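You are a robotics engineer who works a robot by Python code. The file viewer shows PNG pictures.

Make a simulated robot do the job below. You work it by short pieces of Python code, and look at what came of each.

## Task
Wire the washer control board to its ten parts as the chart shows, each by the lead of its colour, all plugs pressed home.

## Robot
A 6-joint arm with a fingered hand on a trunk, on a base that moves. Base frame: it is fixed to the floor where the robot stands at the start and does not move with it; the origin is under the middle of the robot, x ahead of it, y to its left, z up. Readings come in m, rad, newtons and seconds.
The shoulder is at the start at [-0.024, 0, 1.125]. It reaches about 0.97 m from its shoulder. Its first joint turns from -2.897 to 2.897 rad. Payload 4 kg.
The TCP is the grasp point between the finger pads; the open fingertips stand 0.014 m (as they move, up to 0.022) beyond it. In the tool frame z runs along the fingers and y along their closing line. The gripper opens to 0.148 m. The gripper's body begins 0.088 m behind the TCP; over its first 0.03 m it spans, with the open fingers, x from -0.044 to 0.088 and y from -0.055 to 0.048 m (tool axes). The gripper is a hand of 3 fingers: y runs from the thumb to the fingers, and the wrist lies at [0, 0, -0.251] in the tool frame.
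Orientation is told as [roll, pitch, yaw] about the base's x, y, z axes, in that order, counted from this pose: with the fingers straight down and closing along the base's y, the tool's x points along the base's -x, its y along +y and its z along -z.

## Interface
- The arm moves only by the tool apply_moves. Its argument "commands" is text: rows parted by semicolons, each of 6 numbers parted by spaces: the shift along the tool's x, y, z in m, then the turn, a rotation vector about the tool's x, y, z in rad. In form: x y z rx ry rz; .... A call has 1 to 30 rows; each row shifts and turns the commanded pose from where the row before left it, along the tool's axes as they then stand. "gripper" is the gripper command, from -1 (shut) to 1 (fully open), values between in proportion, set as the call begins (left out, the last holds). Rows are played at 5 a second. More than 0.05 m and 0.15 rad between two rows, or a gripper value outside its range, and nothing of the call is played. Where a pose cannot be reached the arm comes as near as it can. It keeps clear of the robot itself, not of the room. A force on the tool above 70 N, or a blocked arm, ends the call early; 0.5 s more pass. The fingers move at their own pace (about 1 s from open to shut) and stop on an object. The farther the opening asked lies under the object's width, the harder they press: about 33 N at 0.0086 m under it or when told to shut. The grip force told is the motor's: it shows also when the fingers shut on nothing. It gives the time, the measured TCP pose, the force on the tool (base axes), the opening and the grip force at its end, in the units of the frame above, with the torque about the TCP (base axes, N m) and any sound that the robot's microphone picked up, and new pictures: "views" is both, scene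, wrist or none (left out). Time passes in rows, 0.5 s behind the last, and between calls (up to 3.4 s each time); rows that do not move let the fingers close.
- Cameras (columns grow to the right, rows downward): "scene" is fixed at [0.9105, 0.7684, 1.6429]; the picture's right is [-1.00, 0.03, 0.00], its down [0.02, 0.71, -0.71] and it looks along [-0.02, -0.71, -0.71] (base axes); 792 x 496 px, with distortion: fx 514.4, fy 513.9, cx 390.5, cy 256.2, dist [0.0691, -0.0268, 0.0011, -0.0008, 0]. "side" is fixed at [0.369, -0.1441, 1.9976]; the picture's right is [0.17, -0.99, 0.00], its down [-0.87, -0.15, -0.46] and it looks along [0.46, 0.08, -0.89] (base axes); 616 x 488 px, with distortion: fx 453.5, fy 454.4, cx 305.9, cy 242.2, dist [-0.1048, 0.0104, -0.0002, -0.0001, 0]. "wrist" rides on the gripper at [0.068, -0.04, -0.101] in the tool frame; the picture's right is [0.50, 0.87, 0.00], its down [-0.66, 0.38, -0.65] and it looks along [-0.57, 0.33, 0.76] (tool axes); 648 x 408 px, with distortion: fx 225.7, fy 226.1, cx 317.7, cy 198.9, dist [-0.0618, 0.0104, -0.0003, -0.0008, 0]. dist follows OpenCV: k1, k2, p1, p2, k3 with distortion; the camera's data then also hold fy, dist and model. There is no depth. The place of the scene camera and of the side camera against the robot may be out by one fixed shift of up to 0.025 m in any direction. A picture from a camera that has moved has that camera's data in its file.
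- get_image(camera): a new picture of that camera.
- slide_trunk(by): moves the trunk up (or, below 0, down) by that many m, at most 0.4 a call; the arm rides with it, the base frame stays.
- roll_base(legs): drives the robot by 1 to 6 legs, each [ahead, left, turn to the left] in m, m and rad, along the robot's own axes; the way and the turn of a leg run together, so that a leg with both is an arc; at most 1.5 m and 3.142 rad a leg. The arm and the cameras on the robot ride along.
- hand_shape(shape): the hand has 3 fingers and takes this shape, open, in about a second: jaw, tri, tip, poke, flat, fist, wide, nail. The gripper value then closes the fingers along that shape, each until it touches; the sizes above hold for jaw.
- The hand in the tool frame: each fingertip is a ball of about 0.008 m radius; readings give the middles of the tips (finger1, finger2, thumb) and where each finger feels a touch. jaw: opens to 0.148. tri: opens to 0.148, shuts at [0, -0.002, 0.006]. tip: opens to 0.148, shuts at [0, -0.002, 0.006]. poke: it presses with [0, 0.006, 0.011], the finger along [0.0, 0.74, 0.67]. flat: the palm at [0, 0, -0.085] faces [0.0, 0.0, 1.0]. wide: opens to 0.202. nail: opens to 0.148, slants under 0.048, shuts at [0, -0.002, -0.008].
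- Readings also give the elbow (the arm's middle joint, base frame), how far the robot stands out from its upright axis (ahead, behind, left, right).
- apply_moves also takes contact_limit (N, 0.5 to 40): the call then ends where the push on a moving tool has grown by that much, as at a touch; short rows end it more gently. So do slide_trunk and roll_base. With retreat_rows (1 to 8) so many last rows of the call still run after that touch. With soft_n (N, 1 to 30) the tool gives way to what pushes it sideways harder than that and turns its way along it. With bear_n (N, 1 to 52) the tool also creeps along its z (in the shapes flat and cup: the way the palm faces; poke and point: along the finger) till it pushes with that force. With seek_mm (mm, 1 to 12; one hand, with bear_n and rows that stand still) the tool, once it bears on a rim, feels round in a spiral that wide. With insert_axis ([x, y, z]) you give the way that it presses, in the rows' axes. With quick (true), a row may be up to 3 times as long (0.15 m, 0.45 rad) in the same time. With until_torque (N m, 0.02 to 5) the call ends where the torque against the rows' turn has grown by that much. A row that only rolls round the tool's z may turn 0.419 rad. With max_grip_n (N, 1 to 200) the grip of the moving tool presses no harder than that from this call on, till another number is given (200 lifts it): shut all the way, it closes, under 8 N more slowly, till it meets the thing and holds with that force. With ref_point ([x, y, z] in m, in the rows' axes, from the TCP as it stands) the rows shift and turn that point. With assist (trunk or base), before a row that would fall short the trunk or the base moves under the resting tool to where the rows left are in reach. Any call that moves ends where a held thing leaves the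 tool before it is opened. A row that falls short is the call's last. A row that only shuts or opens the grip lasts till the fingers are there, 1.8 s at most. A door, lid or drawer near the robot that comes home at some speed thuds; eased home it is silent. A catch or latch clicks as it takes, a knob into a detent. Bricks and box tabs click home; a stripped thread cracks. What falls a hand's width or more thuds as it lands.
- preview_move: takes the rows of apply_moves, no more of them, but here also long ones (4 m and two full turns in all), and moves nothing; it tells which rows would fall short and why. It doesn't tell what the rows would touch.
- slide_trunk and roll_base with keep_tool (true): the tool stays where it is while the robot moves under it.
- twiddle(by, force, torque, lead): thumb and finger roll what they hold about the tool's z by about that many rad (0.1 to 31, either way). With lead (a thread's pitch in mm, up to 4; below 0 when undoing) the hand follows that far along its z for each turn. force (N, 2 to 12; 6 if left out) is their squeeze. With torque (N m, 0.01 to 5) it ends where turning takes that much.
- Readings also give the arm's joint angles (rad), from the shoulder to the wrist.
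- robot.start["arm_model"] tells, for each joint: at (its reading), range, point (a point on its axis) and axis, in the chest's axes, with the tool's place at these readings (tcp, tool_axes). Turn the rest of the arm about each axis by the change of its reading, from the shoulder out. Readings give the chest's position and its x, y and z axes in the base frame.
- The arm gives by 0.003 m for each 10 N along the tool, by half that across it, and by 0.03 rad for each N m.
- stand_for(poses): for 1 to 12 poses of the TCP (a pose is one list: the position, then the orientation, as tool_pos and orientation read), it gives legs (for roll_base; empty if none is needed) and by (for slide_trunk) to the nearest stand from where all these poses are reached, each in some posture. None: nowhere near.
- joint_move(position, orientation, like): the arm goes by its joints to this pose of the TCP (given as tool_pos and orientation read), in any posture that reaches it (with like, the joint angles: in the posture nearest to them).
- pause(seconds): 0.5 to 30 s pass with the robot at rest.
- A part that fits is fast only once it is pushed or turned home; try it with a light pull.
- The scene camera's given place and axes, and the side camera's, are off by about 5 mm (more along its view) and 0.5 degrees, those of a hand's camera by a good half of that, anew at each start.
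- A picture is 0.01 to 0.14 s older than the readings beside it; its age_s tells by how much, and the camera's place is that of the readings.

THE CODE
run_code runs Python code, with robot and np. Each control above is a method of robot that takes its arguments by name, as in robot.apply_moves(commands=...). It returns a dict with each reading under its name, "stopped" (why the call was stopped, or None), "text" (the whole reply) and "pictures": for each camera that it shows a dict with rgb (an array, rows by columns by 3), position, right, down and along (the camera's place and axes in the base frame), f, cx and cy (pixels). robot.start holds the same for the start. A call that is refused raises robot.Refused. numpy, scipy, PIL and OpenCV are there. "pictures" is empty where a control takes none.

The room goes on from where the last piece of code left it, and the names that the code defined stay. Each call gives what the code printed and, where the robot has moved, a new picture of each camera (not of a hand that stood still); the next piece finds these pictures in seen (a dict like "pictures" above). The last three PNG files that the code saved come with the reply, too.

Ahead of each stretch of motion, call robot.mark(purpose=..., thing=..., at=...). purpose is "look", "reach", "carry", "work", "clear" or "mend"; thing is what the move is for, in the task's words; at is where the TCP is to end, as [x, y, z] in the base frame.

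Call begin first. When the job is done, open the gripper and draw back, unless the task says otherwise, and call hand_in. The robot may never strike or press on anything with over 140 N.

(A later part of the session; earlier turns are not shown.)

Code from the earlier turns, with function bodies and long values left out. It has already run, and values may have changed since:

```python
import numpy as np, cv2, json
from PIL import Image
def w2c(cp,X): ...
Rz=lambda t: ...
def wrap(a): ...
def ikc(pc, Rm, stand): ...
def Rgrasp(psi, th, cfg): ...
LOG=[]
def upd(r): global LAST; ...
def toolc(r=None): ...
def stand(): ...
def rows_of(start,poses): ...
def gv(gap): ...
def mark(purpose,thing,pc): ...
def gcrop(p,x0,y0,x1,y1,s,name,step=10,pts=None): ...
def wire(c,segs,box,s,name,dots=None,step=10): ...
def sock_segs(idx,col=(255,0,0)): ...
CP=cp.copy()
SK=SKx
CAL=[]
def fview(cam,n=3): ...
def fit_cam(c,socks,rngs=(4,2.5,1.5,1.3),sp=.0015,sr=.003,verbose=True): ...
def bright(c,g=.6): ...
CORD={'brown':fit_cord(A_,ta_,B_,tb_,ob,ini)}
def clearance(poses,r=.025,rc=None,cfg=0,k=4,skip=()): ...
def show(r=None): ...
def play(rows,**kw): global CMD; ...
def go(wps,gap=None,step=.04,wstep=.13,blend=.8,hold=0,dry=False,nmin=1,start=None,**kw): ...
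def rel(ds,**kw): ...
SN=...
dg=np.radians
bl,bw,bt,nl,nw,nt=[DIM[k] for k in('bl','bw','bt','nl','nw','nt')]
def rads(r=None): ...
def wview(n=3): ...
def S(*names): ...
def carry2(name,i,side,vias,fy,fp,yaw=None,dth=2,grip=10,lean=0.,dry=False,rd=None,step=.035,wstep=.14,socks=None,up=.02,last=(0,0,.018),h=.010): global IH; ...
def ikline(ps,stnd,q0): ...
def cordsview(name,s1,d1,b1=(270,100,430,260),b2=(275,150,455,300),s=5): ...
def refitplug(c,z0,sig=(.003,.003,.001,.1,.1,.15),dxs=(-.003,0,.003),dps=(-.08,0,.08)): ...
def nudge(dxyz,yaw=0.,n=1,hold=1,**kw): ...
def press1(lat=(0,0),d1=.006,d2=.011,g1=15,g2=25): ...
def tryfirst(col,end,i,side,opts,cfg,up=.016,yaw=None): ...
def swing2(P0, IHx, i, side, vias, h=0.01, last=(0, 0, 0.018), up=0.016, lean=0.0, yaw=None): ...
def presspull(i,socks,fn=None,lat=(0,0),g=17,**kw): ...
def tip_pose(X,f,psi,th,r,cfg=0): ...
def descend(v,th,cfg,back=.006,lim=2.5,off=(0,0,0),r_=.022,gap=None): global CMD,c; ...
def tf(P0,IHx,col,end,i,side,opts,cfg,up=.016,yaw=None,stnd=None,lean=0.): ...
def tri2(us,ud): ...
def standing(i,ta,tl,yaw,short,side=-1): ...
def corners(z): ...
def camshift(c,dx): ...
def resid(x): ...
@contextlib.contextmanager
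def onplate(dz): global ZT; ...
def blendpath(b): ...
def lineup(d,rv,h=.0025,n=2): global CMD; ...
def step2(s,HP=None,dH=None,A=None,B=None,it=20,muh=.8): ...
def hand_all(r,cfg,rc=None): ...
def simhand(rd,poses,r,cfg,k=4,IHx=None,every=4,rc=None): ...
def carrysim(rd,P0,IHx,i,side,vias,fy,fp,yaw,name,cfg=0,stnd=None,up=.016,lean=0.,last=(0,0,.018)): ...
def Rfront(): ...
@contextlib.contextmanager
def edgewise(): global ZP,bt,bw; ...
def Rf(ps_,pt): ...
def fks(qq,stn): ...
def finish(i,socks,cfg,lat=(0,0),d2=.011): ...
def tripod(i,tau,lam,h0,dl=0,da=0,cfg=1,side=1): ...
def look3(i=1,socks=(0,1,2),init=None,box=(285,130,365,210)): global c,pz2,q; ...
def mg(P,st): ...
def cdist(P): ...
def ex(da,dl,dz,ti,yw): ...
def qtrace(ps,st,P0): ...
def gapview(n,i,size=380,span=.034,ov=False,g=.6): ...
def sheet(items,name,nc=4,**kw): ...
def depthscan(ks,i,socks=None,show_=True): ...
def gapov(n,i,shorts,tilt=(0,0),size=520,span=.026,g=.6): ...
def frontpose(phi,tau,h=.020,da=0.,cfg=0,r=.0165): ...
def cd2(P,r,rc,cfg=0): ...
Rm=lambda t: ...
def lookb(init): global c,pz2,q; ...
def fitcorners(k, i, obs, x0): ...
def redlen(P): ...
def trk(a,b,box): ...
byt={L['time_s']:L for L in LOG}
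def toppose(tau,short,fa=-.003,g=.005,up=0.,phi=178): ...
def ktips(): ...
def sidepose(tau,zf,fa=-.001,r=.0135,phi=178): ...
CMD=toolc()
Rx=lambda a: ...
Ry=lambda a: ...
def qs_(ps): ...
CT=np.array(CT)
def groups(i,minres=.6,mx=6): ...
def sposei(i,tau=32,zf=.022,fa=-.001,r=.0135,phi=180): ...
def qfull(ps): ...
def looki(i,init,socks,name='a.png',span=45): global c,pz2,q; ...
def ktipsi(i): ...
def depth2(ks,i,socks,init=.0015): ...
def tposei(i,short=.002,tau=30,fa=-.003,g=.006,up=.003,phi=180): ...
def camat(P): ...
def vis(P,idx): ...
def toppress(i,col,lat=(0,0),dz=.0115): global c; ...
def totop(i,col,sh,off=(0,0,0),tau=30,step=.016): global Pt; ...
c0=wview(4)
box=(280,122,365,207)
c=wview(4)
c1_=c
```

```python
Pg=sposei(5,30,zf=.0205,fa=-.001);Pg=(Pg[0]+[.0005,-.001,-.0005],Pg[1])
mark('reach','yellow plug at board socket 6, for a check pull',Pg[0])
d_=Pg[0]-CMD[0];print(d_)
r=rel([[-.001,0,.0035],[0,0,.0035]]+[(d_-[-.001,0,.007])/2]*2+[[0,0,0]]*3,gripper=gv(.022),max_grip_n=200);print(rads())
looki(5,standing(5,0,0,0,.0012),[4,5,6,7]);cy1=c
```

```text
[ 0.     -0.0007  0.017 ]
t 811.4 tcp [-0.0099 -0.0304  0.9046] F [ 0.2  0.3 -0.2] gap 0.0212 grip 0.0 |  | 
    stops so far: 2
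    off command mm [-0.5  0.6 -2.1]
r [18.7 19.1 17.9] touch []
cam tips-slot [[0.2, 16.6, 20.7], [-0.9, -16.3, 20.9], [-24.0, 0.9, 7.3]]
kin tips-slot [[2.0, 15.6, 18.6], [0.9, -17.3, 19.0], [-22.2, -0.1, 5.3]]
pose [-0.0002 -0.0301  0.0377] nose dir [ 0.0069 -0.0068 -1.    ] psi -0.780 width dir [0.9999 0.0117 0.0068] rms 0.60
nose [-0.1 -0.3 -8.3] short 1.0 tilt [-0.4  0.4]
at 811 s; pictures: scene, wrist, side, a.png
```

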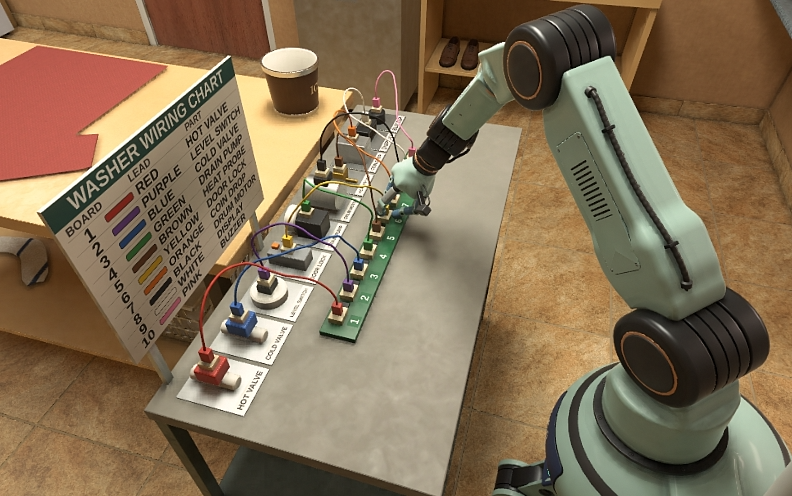

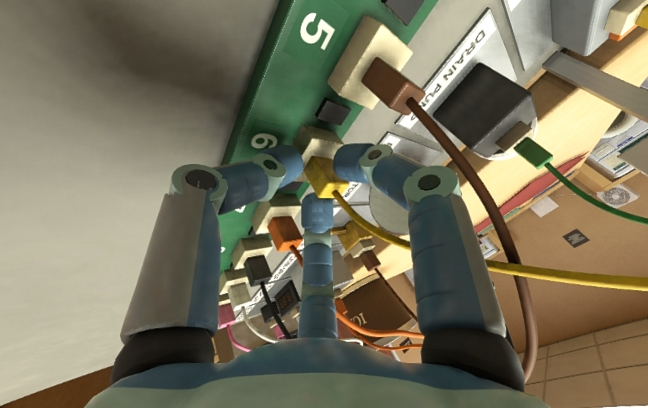

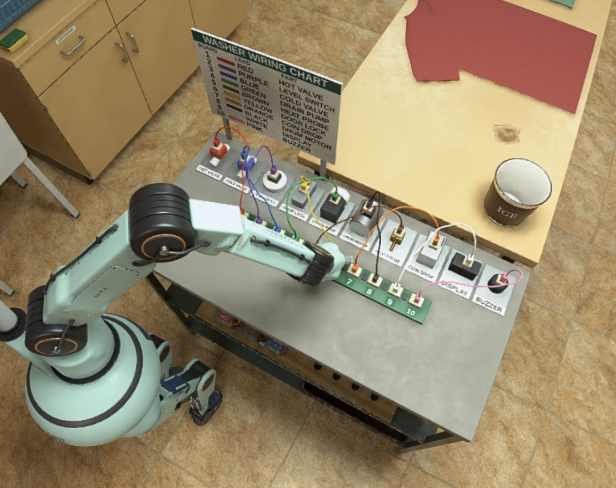

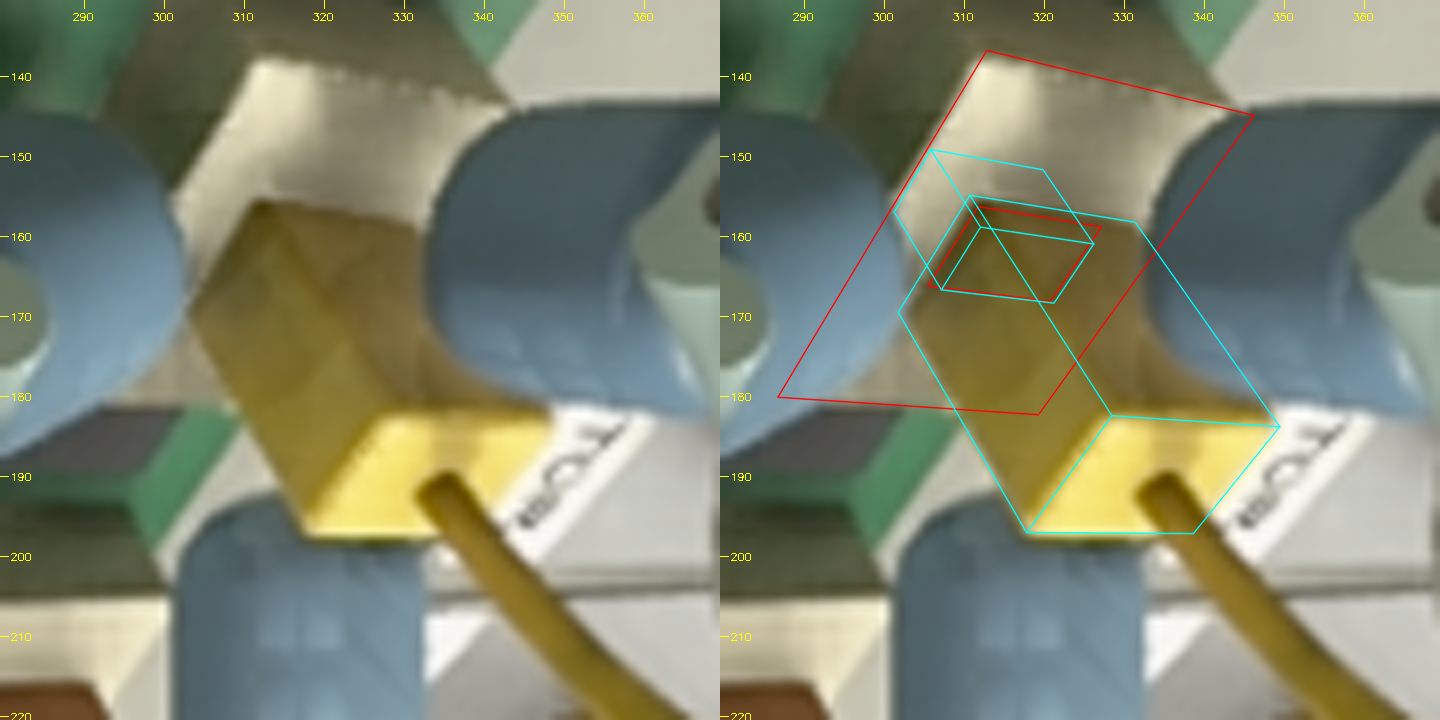

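```python
mark('work','yellow plug at board socket 6: check with a light pull',toolc()[0]+[0,0,.001])
r=rel([[0,0,0]]*5,gripper=gv(.005),max_grip_n=17);print(rads());c0=wview(4)
r=rel([[0,0,.0025],[0,0,0],[0,0,0],[0,0,0]],contact_limit=4.5);print(rads())
c=wview(4)
try: print('socket',trk(c0,c,(296,126,345,152)),'plug top',trk(c0,c,(318,182,345,199)))
except Exception as e: print(e)
Image.fromarray(np.hstack([gcrop(dict(x,rgb=bright(x,.8)),*box,8,None,10) for x in(c0,c)])).save('a.png')
```

```text
t 813.1 tcp [-0.0096 -0.0296  0.9053] F [ 2.   0.2 -0. ] gap 0.0127 grip 17.2 |  | 
    tips [[0.0109, 0.0038, 0.005], [-0.0117, 0.0055, 0.0047], [-0.0003, -0.0063, 0.0017]] touch [[0.0062, 0.0036, 0.0054], [-0.0074, 0.0047, 0.0052], [0.0004, -0.0019, 0.005]]
    stops so far: 2
    off command mm [-0.3  1.4 -1.4]
r [11.5 12.9  6.3] touch [1, 1, 1]
t 814.1 tcp [-0.0096 -0.0296  0.9057] F [ 1.9  0.5 -3.8] gap 0.0126 grip 17.2 |  | 
    tips [[0.0109, 0.0038, 0.005], [-0.0117, 0.0055, 0.0047], [-0.0003, -0.0063, 0.0017]] touch [[0.0064, 0.004, 0.0049], [-0.0073, 0.0055, 0.0047], [-0.0002, -0.002, 0.0044]]
    stops so far: 2
    off command mm [-0.3  1.4 -3.5]
r [11.5 12.9  6.3] touch [1, 1, 1]
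socket [-0.16 -0.25  0.98] plug top [-0.22 -0.49  0.99]
at 814 s; pictures: scene, wrist, side, a.png
```

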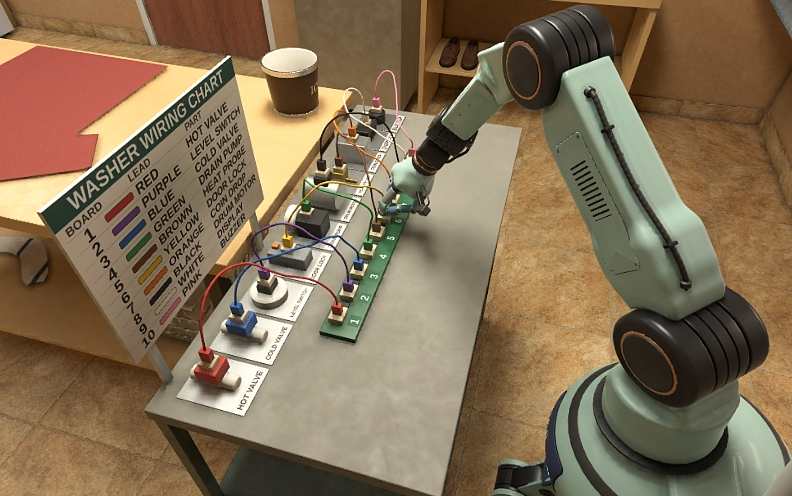

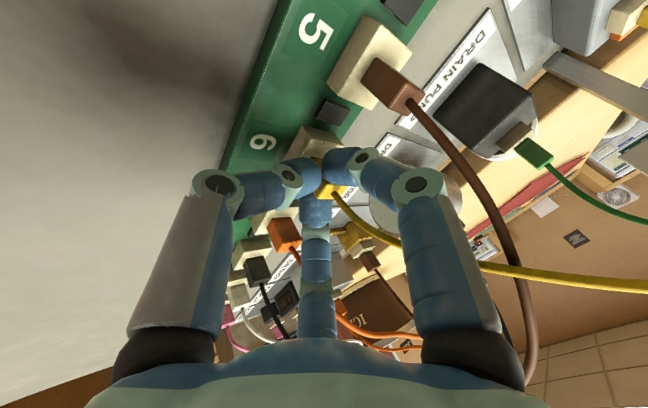

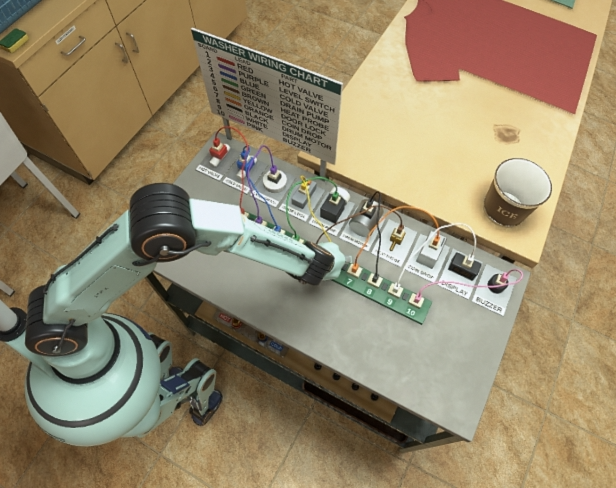

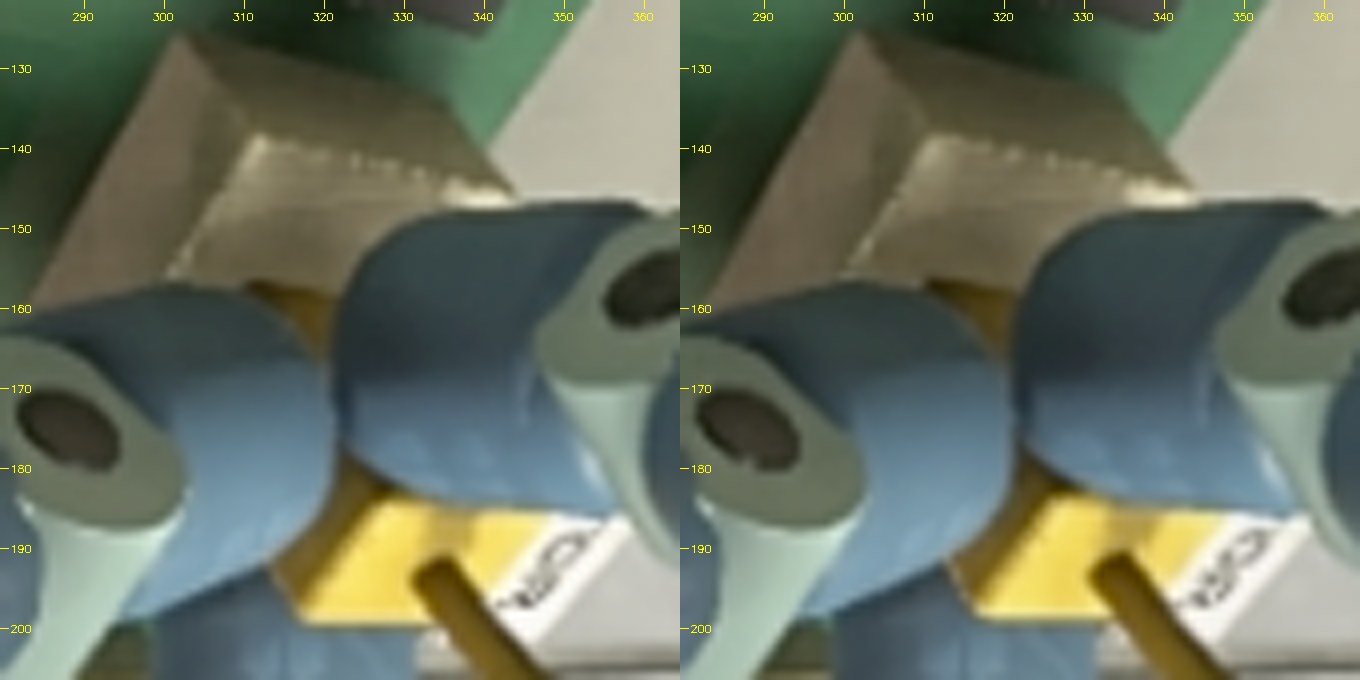

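```python
print([(n,CT[n],np.round(CAL[n]['tool'][0],3).tolist()) for n in list(range(195,200))+list(range(221,238))])
sheet([(197,18),(198,18),(199,18),(225,18),(223,19),(224,19),(225,19),(226,19),(233,9),(235,9),(236,9),(237,9)],'a.png')
cordsview.__doc__
for nm in ('brown','black','orange','white','pink'): print(nm,np.round(CORD[nm][::2],3).tolist())
print({SN[i]:np.round(SK[i],3).tolist() for i in range(14,20)})
```

```text
[(195, np.float64(499.3), [0.153, -0.36, 0.95]), (196, np.float64(501.4), [0.153, -0.359, 0.942]), (197, np.float64(503.0), [0.152, -0.359, 0.94]), (198, np.float64(507.5), [0.153, -0.36, 0.934]), (199, np.float64(513.1), [-0.094, 0.096, 0.906]), (221, np.float64(583.4), [0.152, -0.462, 0.937]), (222, np.float64(585.3), [0.154, -0.459, 0.932]), (223, np.float64(588.4), [0.153, -0.46, 0.924]), (224, np.float64(588.4), [0.153, -0.46, 0.924]), (225, np.float64(594.4), [0.068, -0.497, 0.977]), (226, np.float64(600.2), [0.068, -0.426, 0.917]), (227, np.float64(602.6), [0.053, -0.413, 0.888]), (228, np.float64(604.8), [0.056, -0.417, 0.881]), (229, np.float64(605.8), [0.056, -0.415, 0.878]), (230, np.float64(613.9), [-0.009, -0.27, 0.925]), (231, np.float64(614.7), [-0.006, -0.269, 0.922]), (232, np.float64(616.5), [-0.009, -0.271, 0.914]), (233, np.float64(619.9), [-0.008, -0.269, 0.907]), (234, np.float64(620.9), [-0.01, -0.271, 0.905]), (235, np.float64(621.8), [-0.011, -0.27, 0.901]), (236, np.float64(625.5), [-0.227, -0.339, 0.938]), (237, np.float64(629.3), [-0.225, -0.09, 0.906])]
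brown [[0.0, 0.03, 0.908], [0.004, 0.027, 0.94], [0.011, 0.019, 0.97], [0.021, 0.005, 0.997], [0.034, -0.013, 1.019], [0.051, -0.034, 1.036], [0.074, -0.055, 1.045], [0.1, -0.074, 1.045], [0.122, -0.093, 1.033], [0.137, -0.111, 1.012], [0.147, -0.13, 0.988], [0.152, -0.143, 0.959], [0.153, -0.15, 0.928]]
black [[0.0, -0.15, 0.908], [0.001, -0.146, 0.94], [0.004, -0.141, 0.971], [0.008, -0.136, 1.002], [0.014, -0.13, 1.033], [0.027, -0.12, 1.06], [0.046, -0.105, 1.081], [0.073, -0.091, 1.091], [0.102, -0.08, 1.088], [0.128, -0.07, 1.072], [0.144, -0.061, 1.046], [0.151, -0.055, 1.015], [0.153, -0.05, 0.984]]
orange [[0.0, -0.09, 0.908], [0.003, -0.087, 0.94], [0.014, -0.089, 0.969], [0.039, -0.092, 0.989], [0.069, -0.093, 1.001], [0.098, -0.101, 1.012], [0.126, -0.114, 1.02], [0.149, -0.135, 1.025], [0.163, -0.164, 1.027], [0.167, -0.195, 1.024], [0.162, -0.224, 1.01], [0.156, -0.241, 0.985], [0.153, -0.25, 0.954]]
white [[0.0, -0.21, 0.908], [0.006, -0.21, 0.939], [0.022, -0.209, 0.967], [0.044, -0.208, 0.99], [0.068, -0.21, 1.01], [0.093, -0.217, 1.029], [0.117, -0.232, 1.044], [0.137, -0.254, 1.054], [0.15, -0.283, 1.054], [0.156, -0.312, 1.042], [0.157, -0.334, 1.02], [0.155, -0.347, 0.991], [0.153, -0.35, 0.959]]
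pink [[0.153, -0.45, 0.928], [0.152, -0.45, 0.952], [0.146, -0.449, 0.975], [0.135, -0.447, 0.996], [0.12, -0.442, 1.014], [0.102, -0.433, 1.026], [0.082, -0.421, 1.033], [0.064, -0.406, 1.035], [0.048, -0.388, 1.032], [0.035, -0.369, 1.025], [0.026, -0.349, 1.016], [0.018, -0.33, 1.004], [0.012, -0.312, 0.99], [0.007, -0.295, 0.973], [0.003, -0.282, 0.954], [0.001, -0.273, 0.932], [-0.0, -0.27, 0.908]]
{'the drain pump': [0.153, 0.05, 0.922], 'the drum motor': [0.153, -0.05, 0.961], 'the heat probe': [0.153, -0.15, 0.905], 'the coin drop': [0.153, -0.25, 0.931], 'the display': [0.153, -0.35, 0.916], 'the buzzer': [0.153, -0.45, 0.904]}
at 814 s; pictures: a.png
```

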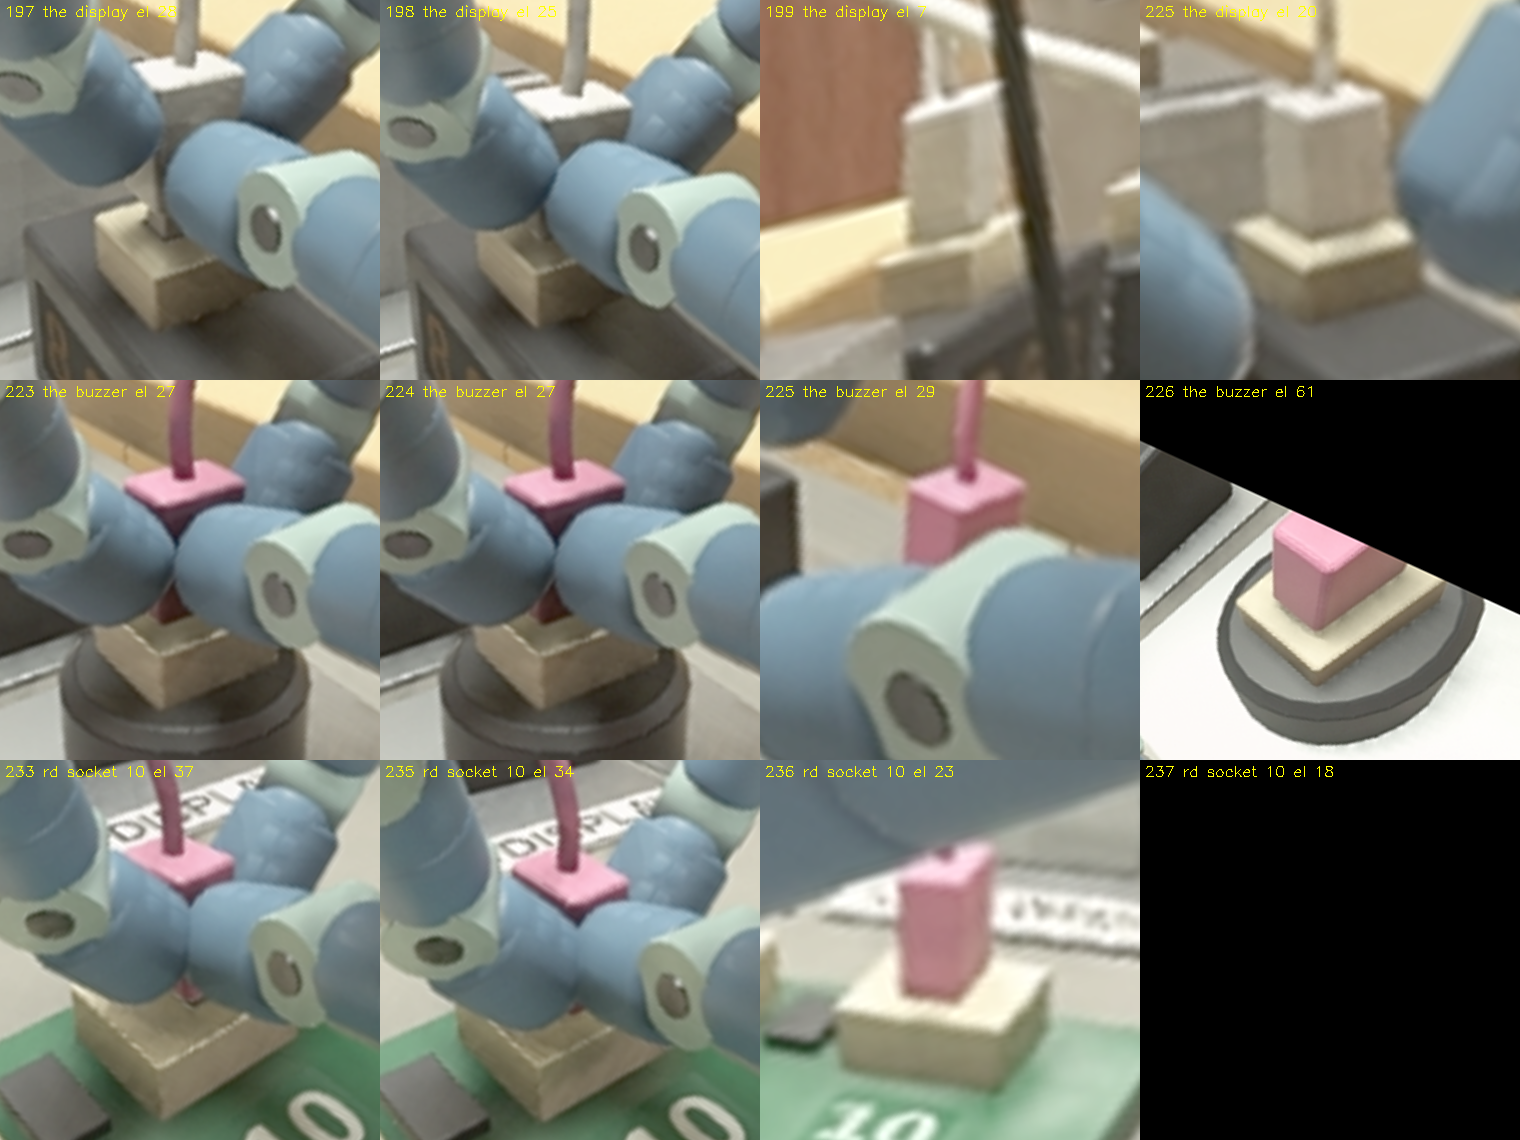

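```python
for ns_,i,so_ in (([198],18,[17,18]),([198,225],18,[17,18,19]),([198,225,199,201,230],18,[17,18,19]),([223],19,[18,19]),([223,225],19,[18,19]),([223,235,226],19,[18,19]),([233],9,[8,9]),([235],9,[8,9]),([235,236,253],9,[8,9]),([272],0,[0,1]),([114,235],16,[15,16,17]),([114,235,231,165],16,[15,16,17])):
    print(ns_,end=' ')
    try: _=depth2([CAL[n] for n in ns_],i,so_)
    except Exception as e: print(i,'-',str(e)[:40])
Image.fromarray(np.vstack([gapov(n,i,[.0008,.0030],size=420) for n,i in ((198,18),(223,19),(235,9))])).save('a.png')
Image.fromarray(np.vstack([gapov(n,i,[.0008,.0030],size=420) for n,i in ((225,18),(235,19),(236,9))])).save('b.png')
```

```text
[198] the display      nose [1.6 2.2] short 1.6 tilt [-4.3 -4.9]
[198, 225] the display      nose [0.9 1.2] short 2.5 tilt [-3.6 -2.1]
[198, 225, 199, 201, 230] the display      nose [-0.7 -0.3] short 1.9 tilt [0.7 2.2]
[223] the buzzer       nose [-1.1  1.3] short 1.4 tilt [ 0.5 -2.8]
[223, 225] the buzzer       nose [-0.9  1.3] short 1.2 tilt [ 0.1 -2.4]
[223, 235, 226] the buzzer       nose [-0.6 -0.3] short 2.4 tilt [ 1.6 -3.3]
[233] board socket 10  nose [-3.9  0.2] short 3.4 tilt [ 9.3 -1. ]
[235] board socket 10  nose [-1.1 -0.3] short 1.6 tilt [ 1.5 -0.2]
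[235, 236, 253] board socket 10  nose [-0.2  0.1] short 1.1 tilt [ 0.7 -1.1]
[272] board socket 1   nose [-1.2 -0. ] short 0.4 tilt [ 3.9 -0.9]
[114, 235] the heat probe   nose [ 0.4 -0.2] short 1.9 tilt [0.8 0.6]
[114, 235, 231, 165] the heat probe   nose [ 0.4 -0.1] short 1.8 tilt [0.9 0.3]
at 814 s; pictures: a.png, b.png
```

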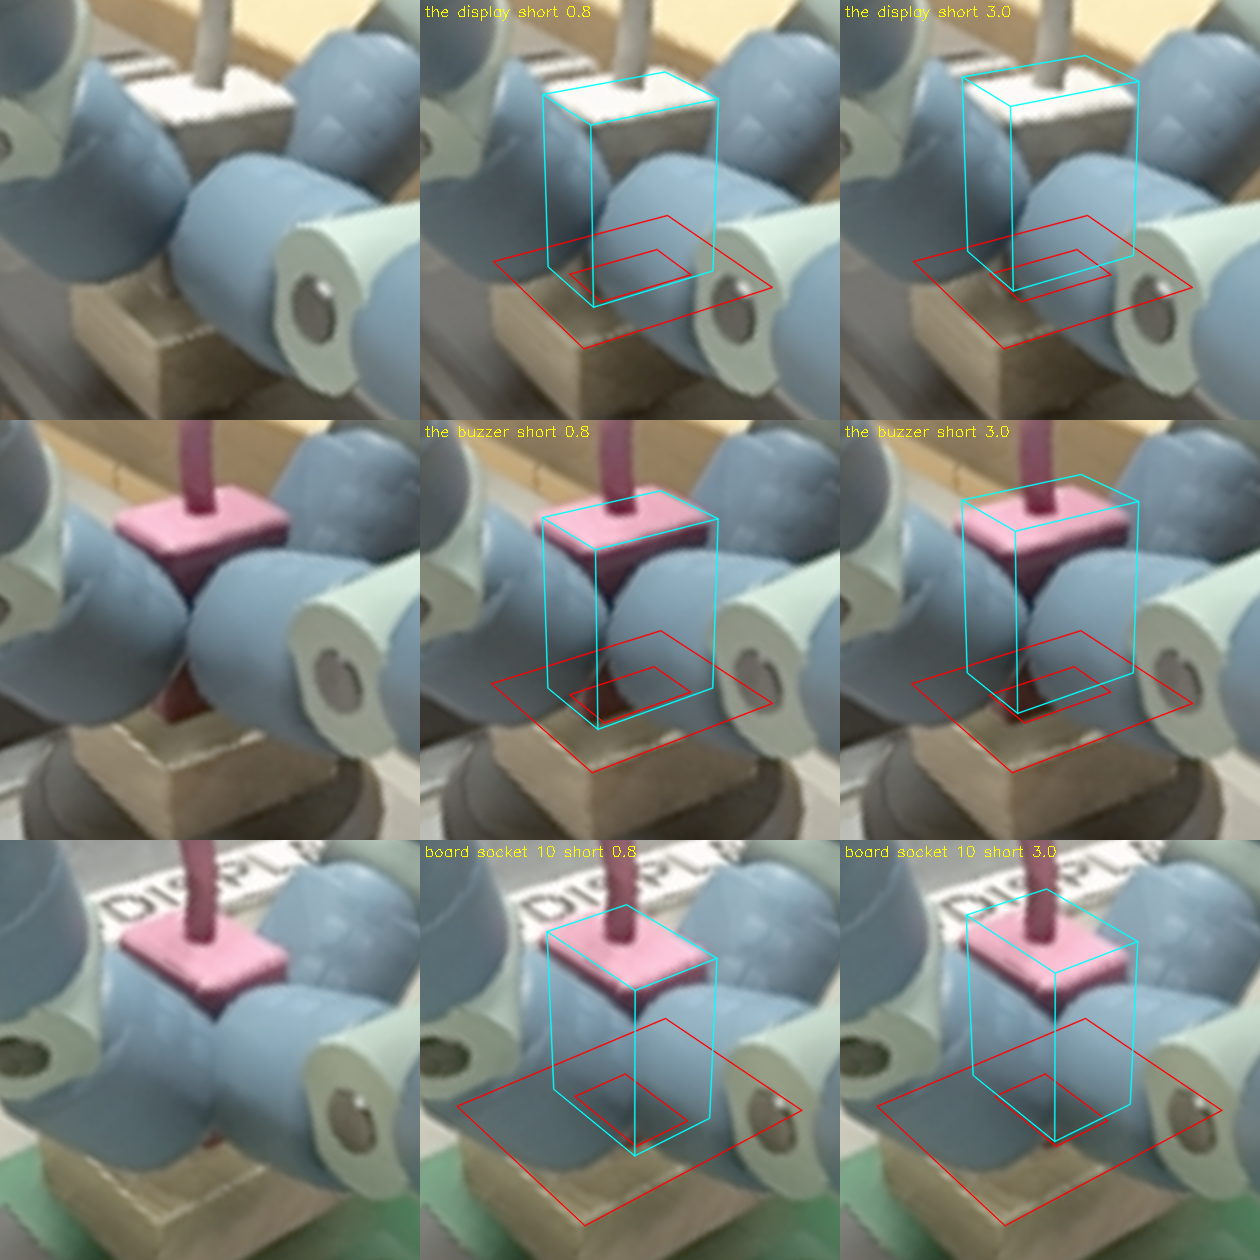

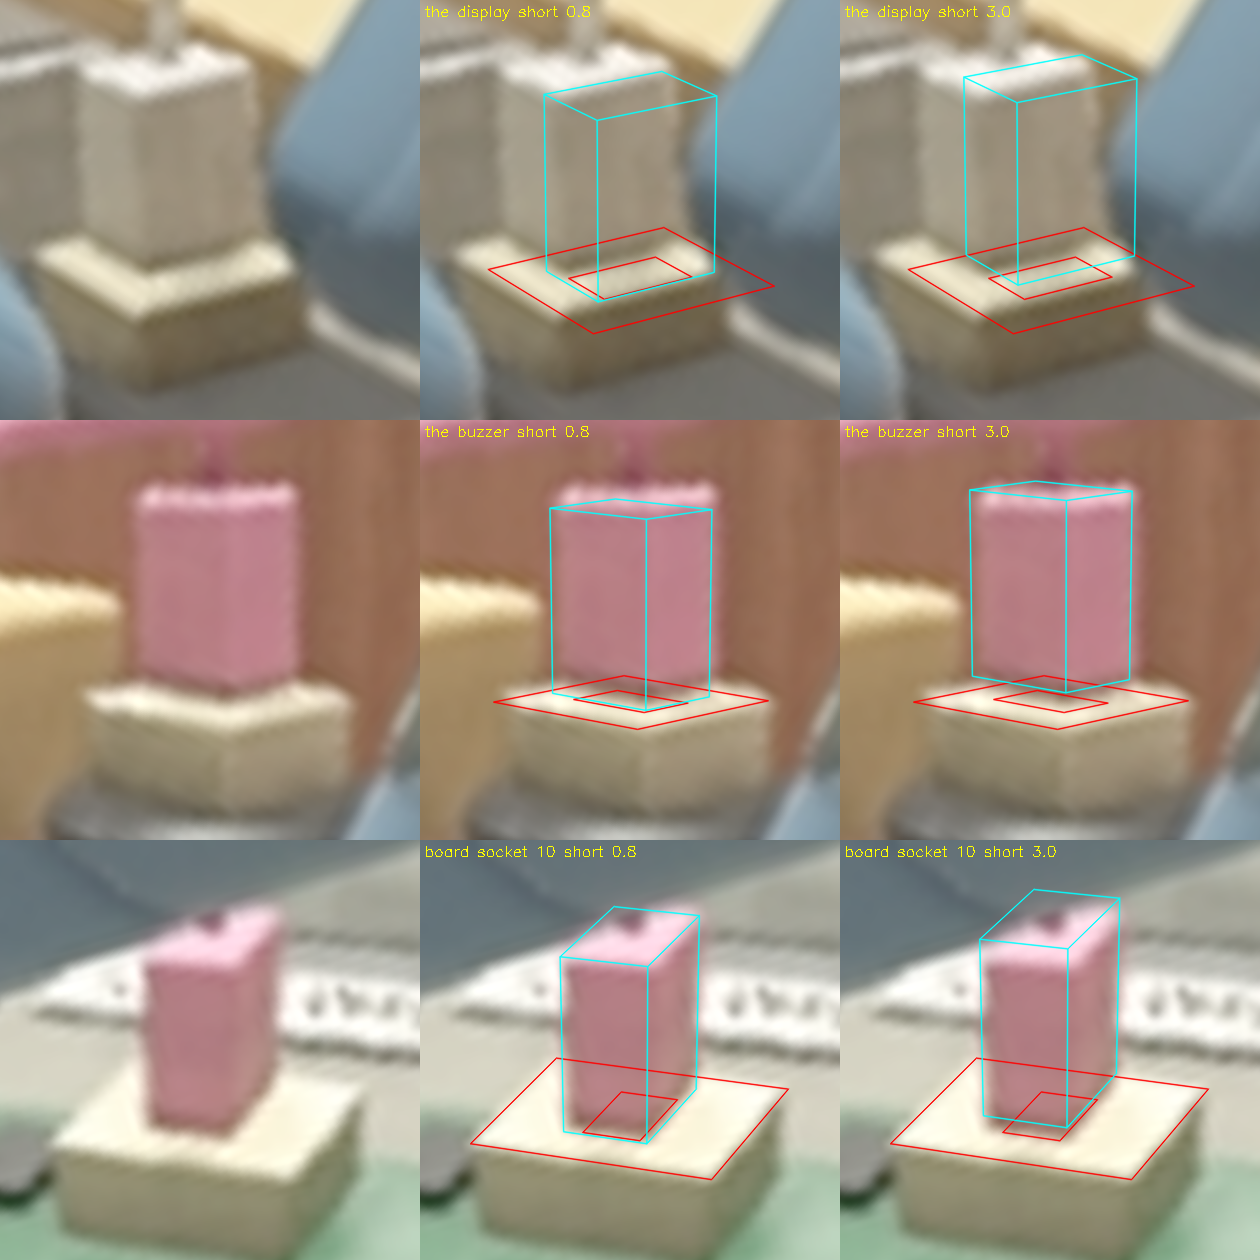

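```python
for f in ['stand','cordsview','roll','drive','jpath']:
    try: S(f)
    except Exception as e: print(f,'ERR',str(e)[:50])
for t in (75.8,504.9,586.9,618.4):
    L_x=byt[t];print(t,stand(L_x) if True else '',L_x['joint angles'],L_x.get('trunk travel left (down, up)'))
print([ (L_x['time_s'],np.round(stand(L_x),3).tolist(),(L_x['stopped'] or '')[:60]) for a_,L_x in zip(LOG,LOG[1:]) if np.linalg.norm(stand(L_x)-stand(a_))>.02][-14:])
```

```text
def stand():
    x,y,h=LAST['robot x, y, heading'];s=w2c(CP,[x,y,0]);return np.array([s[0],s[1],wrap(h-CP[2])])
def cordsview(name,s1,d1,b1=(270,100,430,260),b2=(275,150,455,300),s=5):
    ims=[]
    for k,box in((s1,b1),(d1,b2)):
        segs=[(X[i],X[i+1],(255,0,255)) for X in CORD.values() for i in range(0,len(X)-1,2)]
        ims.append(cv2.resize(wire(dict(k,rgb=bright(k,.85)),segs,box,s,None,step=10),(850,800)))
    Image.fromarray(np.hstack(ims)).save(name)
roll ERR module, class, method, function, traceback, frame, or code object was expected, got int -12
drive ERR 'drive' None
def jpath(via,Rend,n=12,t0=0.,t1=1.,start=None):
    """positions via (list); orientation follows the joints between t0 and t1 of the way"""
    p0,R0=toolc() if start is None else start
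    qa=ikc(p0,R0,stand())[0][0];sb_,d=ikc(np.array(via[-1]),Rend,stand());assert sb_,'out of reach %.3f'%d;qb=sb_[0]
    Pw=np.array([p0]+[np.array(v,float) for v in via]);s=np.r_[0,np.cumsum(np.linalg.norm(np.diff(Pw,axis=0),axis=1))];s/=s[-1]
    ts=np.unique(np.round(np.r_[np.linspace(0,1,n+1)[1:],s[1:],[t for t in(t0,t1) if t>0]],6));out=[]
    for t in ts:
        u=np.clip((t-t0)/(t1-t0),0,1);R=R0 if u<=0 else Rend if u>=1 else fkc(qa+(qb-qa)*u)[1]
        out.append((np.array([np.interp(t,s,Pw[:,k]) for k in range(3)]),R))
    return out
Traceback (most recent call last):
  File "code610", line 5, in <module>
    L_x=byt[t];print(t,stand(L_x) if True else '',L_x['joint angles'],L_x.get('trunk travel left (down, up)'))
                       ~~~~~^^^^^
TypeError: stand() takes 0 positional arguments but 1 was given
at 814 s; pictures: none, as the robot has not moved
```

```python
def standL(L_):
    x,y,h=L_['robot x, y, heading'];s=w2c(CP,[x,y,0]);return np.array([s[0],s[1],wrap(h-CP[2])])
for t in (75.8,504.9,586.9,618.4):
    L_x=byt[t];print(t,np.round(standL(L_x),3),L_x['joint angles'],L_x.get('trunk travel left (down, up)'))
print([(L_x['time_s'],np.round(standL(L_x),3).tolist(),(L_x['stopped'] or '')[:40]) for a_,L_x in zip(LOG,LOG[1:]) if np.linalg.norm(standL(L_x)-standL(a_))>.02][-14:])
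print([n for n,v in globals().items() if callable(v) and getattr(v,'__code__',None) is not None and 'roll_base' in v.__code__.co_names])
def tposew(i,short=.002,tau=34,fl=-.001,g=.008,up=.003,phi=270):
    # top press with fingers 1+2 over the two ends of the top (hand leaning along the row)
    R=Rgrasp(dg(phi),-dg(tau),0);r=.008+g/2;hgt=np.sqrt(.008**2-max(0,r*np.sqrt(3)/2-bw/2+.001)**2);yh=R[:2,1]/np.linalg.norm(R[:2,1])
    return SK[i]+[*(yh*fl),bl+short+hgt+up]-R@np.array([0,r/2,.006]),R
for l_ in (-.15,-.25,-.35,-.45):
    st=np.array([-.50,l_,0]);P=tposew(19);s_,d_=ikc(*P,st);print(l_,np.round(P[0],3),[np.round(v,2).tolist() for v in s_][:1],'%.3f'%d_)
print(clearance([P],r=.012,k=6))
```

```text
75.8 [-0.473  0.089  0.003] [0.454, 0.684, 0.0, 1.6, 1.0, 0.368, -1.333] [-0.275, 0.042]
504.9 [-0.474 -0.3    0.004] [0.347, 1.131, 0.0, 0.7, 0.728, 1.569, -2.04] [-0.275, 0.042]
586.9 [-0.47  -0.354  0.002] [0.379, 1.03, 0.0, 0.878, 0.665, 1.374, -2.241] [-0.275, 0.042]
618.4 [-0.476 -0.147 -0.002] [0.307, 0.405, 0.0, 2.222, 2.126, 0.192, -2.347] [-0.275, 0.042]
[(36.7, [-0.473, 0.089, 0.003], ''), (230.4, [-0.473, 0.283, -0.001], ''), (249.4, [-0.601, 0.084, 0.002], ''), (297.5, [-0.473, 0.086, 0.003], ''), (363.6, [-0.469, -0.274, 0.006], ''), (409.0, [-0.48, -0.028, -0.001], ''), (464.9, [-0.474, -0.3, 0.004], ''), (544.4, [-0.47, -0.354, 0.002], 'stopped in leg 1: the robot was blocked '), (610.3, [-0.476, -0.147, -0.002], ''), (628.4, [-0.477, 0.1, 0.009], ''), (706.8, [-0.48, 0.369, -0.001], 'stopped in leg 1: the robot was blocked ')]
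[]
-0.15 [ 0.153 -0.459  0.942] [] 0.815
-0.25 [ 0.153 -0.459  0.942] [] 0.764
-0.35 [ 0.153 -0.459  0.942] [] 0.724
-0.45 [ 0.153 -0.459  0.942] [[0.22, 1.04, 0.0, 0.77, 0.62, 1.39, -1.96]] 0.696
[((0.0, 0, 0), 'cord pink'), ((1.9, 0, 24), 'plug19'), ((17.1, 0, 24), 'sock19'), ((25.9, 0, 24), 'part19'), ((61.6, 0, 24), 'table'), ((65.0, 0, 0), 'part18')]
at 814 s; pictures: none, as the robot has not moved
```

```python
for l_ in (-.30,-.33):
  for tau,phi in ((30,270),(30,258),(26,255),(32,250)):
    st=np.array([-.476,l_,0]);P=tposew(19,.0028,tau=tau,phi=phi,g=.006,fl=-.002);s_,d_=ikc(*P,st);print(l_,tau,phi,np.round(P[0],3),[np.round(v,2).tolist() for v in s_][:1],'%.3f'%d_,clearance([P],r=.011,k=3,skip=('plug19',)))
print(vis(P,range(14,20)));print(vis((P[0]-P[1][:,2]*.04,P[1]),range(14,20)))
```

```text
-0.3 30 270 [ 0.153 -0.46   0.944] [[0.41, 1.15, 0.0, 0.52, 0.53, 1.58, -2.04]] 0.715 [((-0.6, 0, 0), 'cord pink'), ((20.1, 0, 24), 'sock19'), ((28.8, 0, 24), 'part19')]
-0.3 30 258 [ 0.151 -0.46   0.944] [[0.43, 1.0, 0.0, 0.84, 0.58, 1.35, -1.97]] 0.689 [((-0.6, 0, 0), 'cord pink'), ((20.0, 0, 24), 'sock19'), ((28.8, 0, 24), 'part19')]
-0.3 26 255 [ 0.151 -0.459  0.944] [[0.41, 0.95, 0.0, 0.91, 0.53, 1.28, -1.9]] 0.680 [((-0.6, 0, 0), 'cord pink'), ((21.1, 0, 24), 'sock19'), ((29.8, 0, 24), 'part19')]
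-0.3 32 250 [ 0.15  -0.459  0.943] [[0.44, 0.93, 0.0, 0.99, 0.65, 1.24, -1.92]] 0.670 [((-0.6, 0, 0), 'cord pink'), ((19.4, 0, 24), 'sock19'), ((28.3, 0, 24), 'part19')]
-0.33 30 270 [ 0.153 -0.46   0.944] [[0.38, 1.07, 0.0, 0.68, 0.53, 1.49, -2.05]] 0.704 [((-0.6, 0, 0), 'cord pink'), ((20.1, 0, 24), 'sock19'), ((28.8, 0, 24), 'part19')]
-0.33 30 258 [ 0.151 -0.46   0.944] [[0.39, 0.95, 0.0, 0.94, 0.59, 1.29, -1.96]] 0.677 [((-0.6, 0, 0), 'cord pink'), ((20.0, 0, 24), 'sock19'), ((28.8, 0, 24), 'part19')]
-0.33 26 255 [ 0.151 -0.459  0.944] [[0.37, 0.9, 0.0, 1.0, 0.53, 1.22, -1.89]] 0.669 [((-0.6, 0, 0), 'cord pink'), ((21.1, 0, 24), 'sock19'), ((29.8, 0, 24), 'part19')]
-0.33 32 250 [ 0.15  -0.459  0.943] [[0.4, 0.89, 0.0, 1.07, 0.67, 1.18, -1.92]] 0.658 [((-0.6, 0, 0), 'cord pink'), ((19.4, 0, 24), 'sock19'), ((28.3, 0, 24), 'part19')]
{14: ([563, 114], 'el 8', '0.7 px/mm', ''), 15: ([567, 134], 'el 5', '0.8 px/mm', ''), 16: ([505, 115], 'el 15', '0.8 px/mm', ''), 17: ([484, 135], 'el 15', '1.0 px/mm', ''), 18: ([413, 137], 'el 25', '1.1 px/mm', ''), 19: ([302, 144], 'el 41', '1.2 px/mm', 'hid')}
{14: ([546, 106], 'el 11', '0.6 px/mm', ''), 15: ([546, 123], 'el 9', '0.7 px/mm', ''), 16: ([488, 105], 'el 18', '0.7 px/mm', ''), 17: ([465, 120], 'el 20', '0.8 px/mm', ''), 18: ([400, 119], 'el 30', '0.9 px/mm', ''), 19: ([305, 121], 'el 45', '1.0 px/mm', '')}
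at 814 s; pictures: none, as the robot has not moved
```

```python
p0,R0=CMD
W=[(np.array([-.036,-.030,.917]),R0),(np.array([-.07,-.01,.945]),R0),(np.array([-.095,.085,.985]),Rgrasp(dg(195),-dg(24),0))]
mark('clear','yellow plug at board socket 6',W[-1][0])
ps=go(W,step=.022,wstep=.08,blend=.6,dry=True,start=(p0-[0,0,.002],R0));print(clearance(ps,r=.02,k=4),qfull(ps))
r=play([np.zeros(6)]+rows_of(CMD,[(p0-[0,0,.002],R0)]+ps),gripper=gv(.024),max_grip_n=200)
c=wview(4);cyl=c
s_=stand();tgt=np.array([-.478,-.32,0.]);d_=Rz(-s_[2])[:2,:2]@(tgt-s_)[:2];print(s_,d_)
mark('reach','pink plug at the buzzer, to press it fully home',np.array([-.095,-.60,.985]))
r=upd(robot.roll_base(legs=[[float(d_[0]),float(d_[1]),float(-s_[2])]]));CMD=toolc();show();print(stand())
```

```text
10 rows margin 0.55 reach 0.538 jump 0.06
[((2.7, 0, 0), 'plug5'), ((8.1, 0, 0), 'cord yellow'), ((13.7, 0, 24), 'sock5'), ((13.8, 0, 18), 'cord orange')] [[1.03, 0.56, -1.68], [1.05, 0.56, -1.72], [1.06, 0.57, -1.75], [1.07, 0.57, -1.77], [1.03, 0.58, -1.76], [0.98, 0.6, -1.75], [0.94, 0.61, -1.74], [0.89, 0.63, -1.72], [0.84, 0.64, -1.7], [0.81, 0.65, -1.7]]
t 818.0 tcp [-0.0942  0.085   0.9815] F [ 0.7 -0.9  0.6] gap 0.0245 grip 0.1 |  | 
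    stops so far: 2
    off command mm [ 0.8 -0.  -3.5]
[-0.48    0.3689 -0.0007] [ 0.0025 -0.6889]
t 824.2 tcp [-0.0922 -0.6018  0.9811] F [ 0.3  0.3 -0.1] gap 0.0245 grip 0.0 |  | 
    stops so far: 2
[-0.4732 -0.3206  0.0023]
at 824 s; pictures: scene, wrist, side
```

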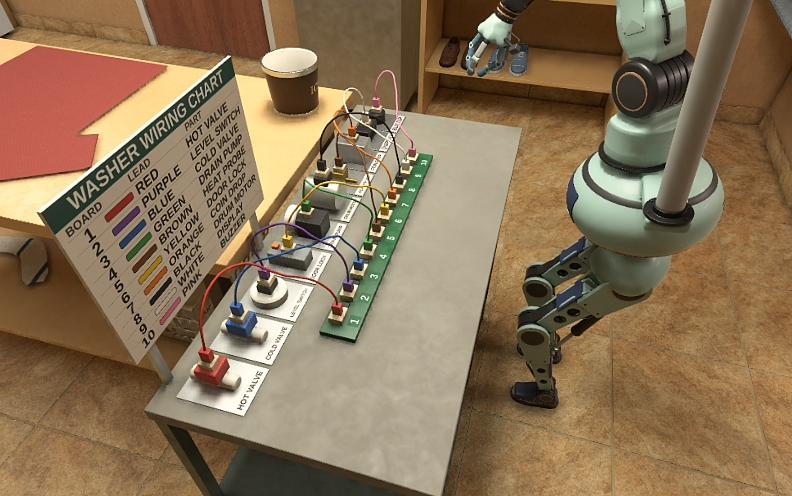

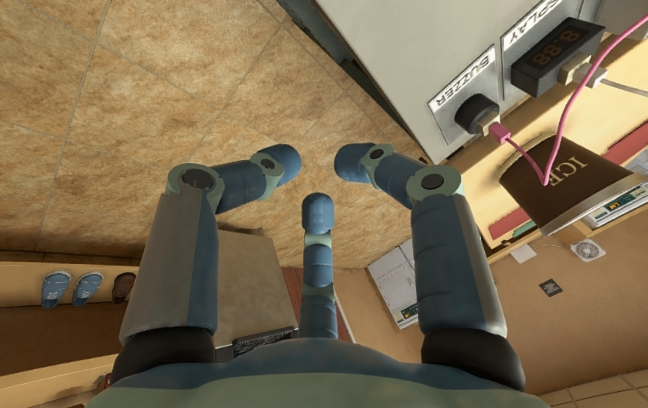

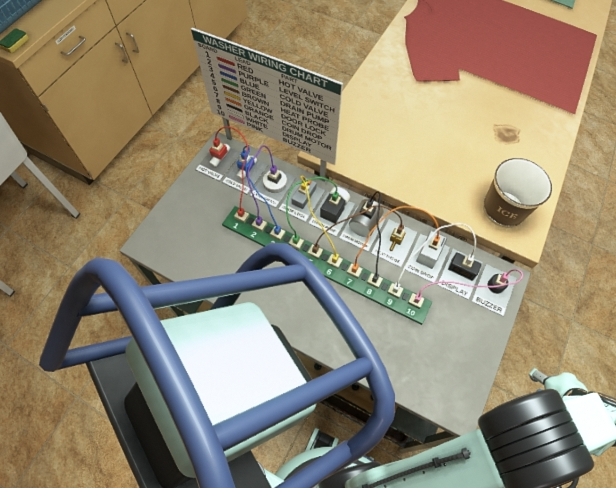

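```python
c=wview(6);cr0=c;sc=fview('scene',6);dc=fview('side',6);scA,dcA=sc,dc
q=fit_cam(c,[18,19],rngs=(6,4,2.5,1.5),sp=.003,sr=.006)
segs=[(X[i],X[i+1],(0,255,255)) for X in (CORD['pink'],CORD['white']) for i in range(0,len(X)-1)]
Image.fromarray(wire(dict(q,rgb=bright(q,.8)),segs+sock_segs([18,19]),(420,0,648,220),5,None,step=20)).save('a.png')
cordsview('b.png',sc,dc,b1=(300,55,440,190),b2=(390,190,540,330))
for i in (18,19): _=depth2([c],i,[18,19])
Image.fromarray(np.vstack([gapov(q,i,[.0008,.003],size=420) for i in (18,19)])).save('c.png')
```

```text
cam fit mm [ 1.3342  0.8139 -0.255 ] rot [-0.0018  0.0002 -0.0002] n 76 rms 0.63
the display      nose [0.5 0.4] short 1.4 tilt [-2.4  0.1]
the buzzer       nose [-0.7  0.9] short 1.9 tilt [ 2.4 -4.1]
at 824 s; pictures: a.png, b.png, c.png
```

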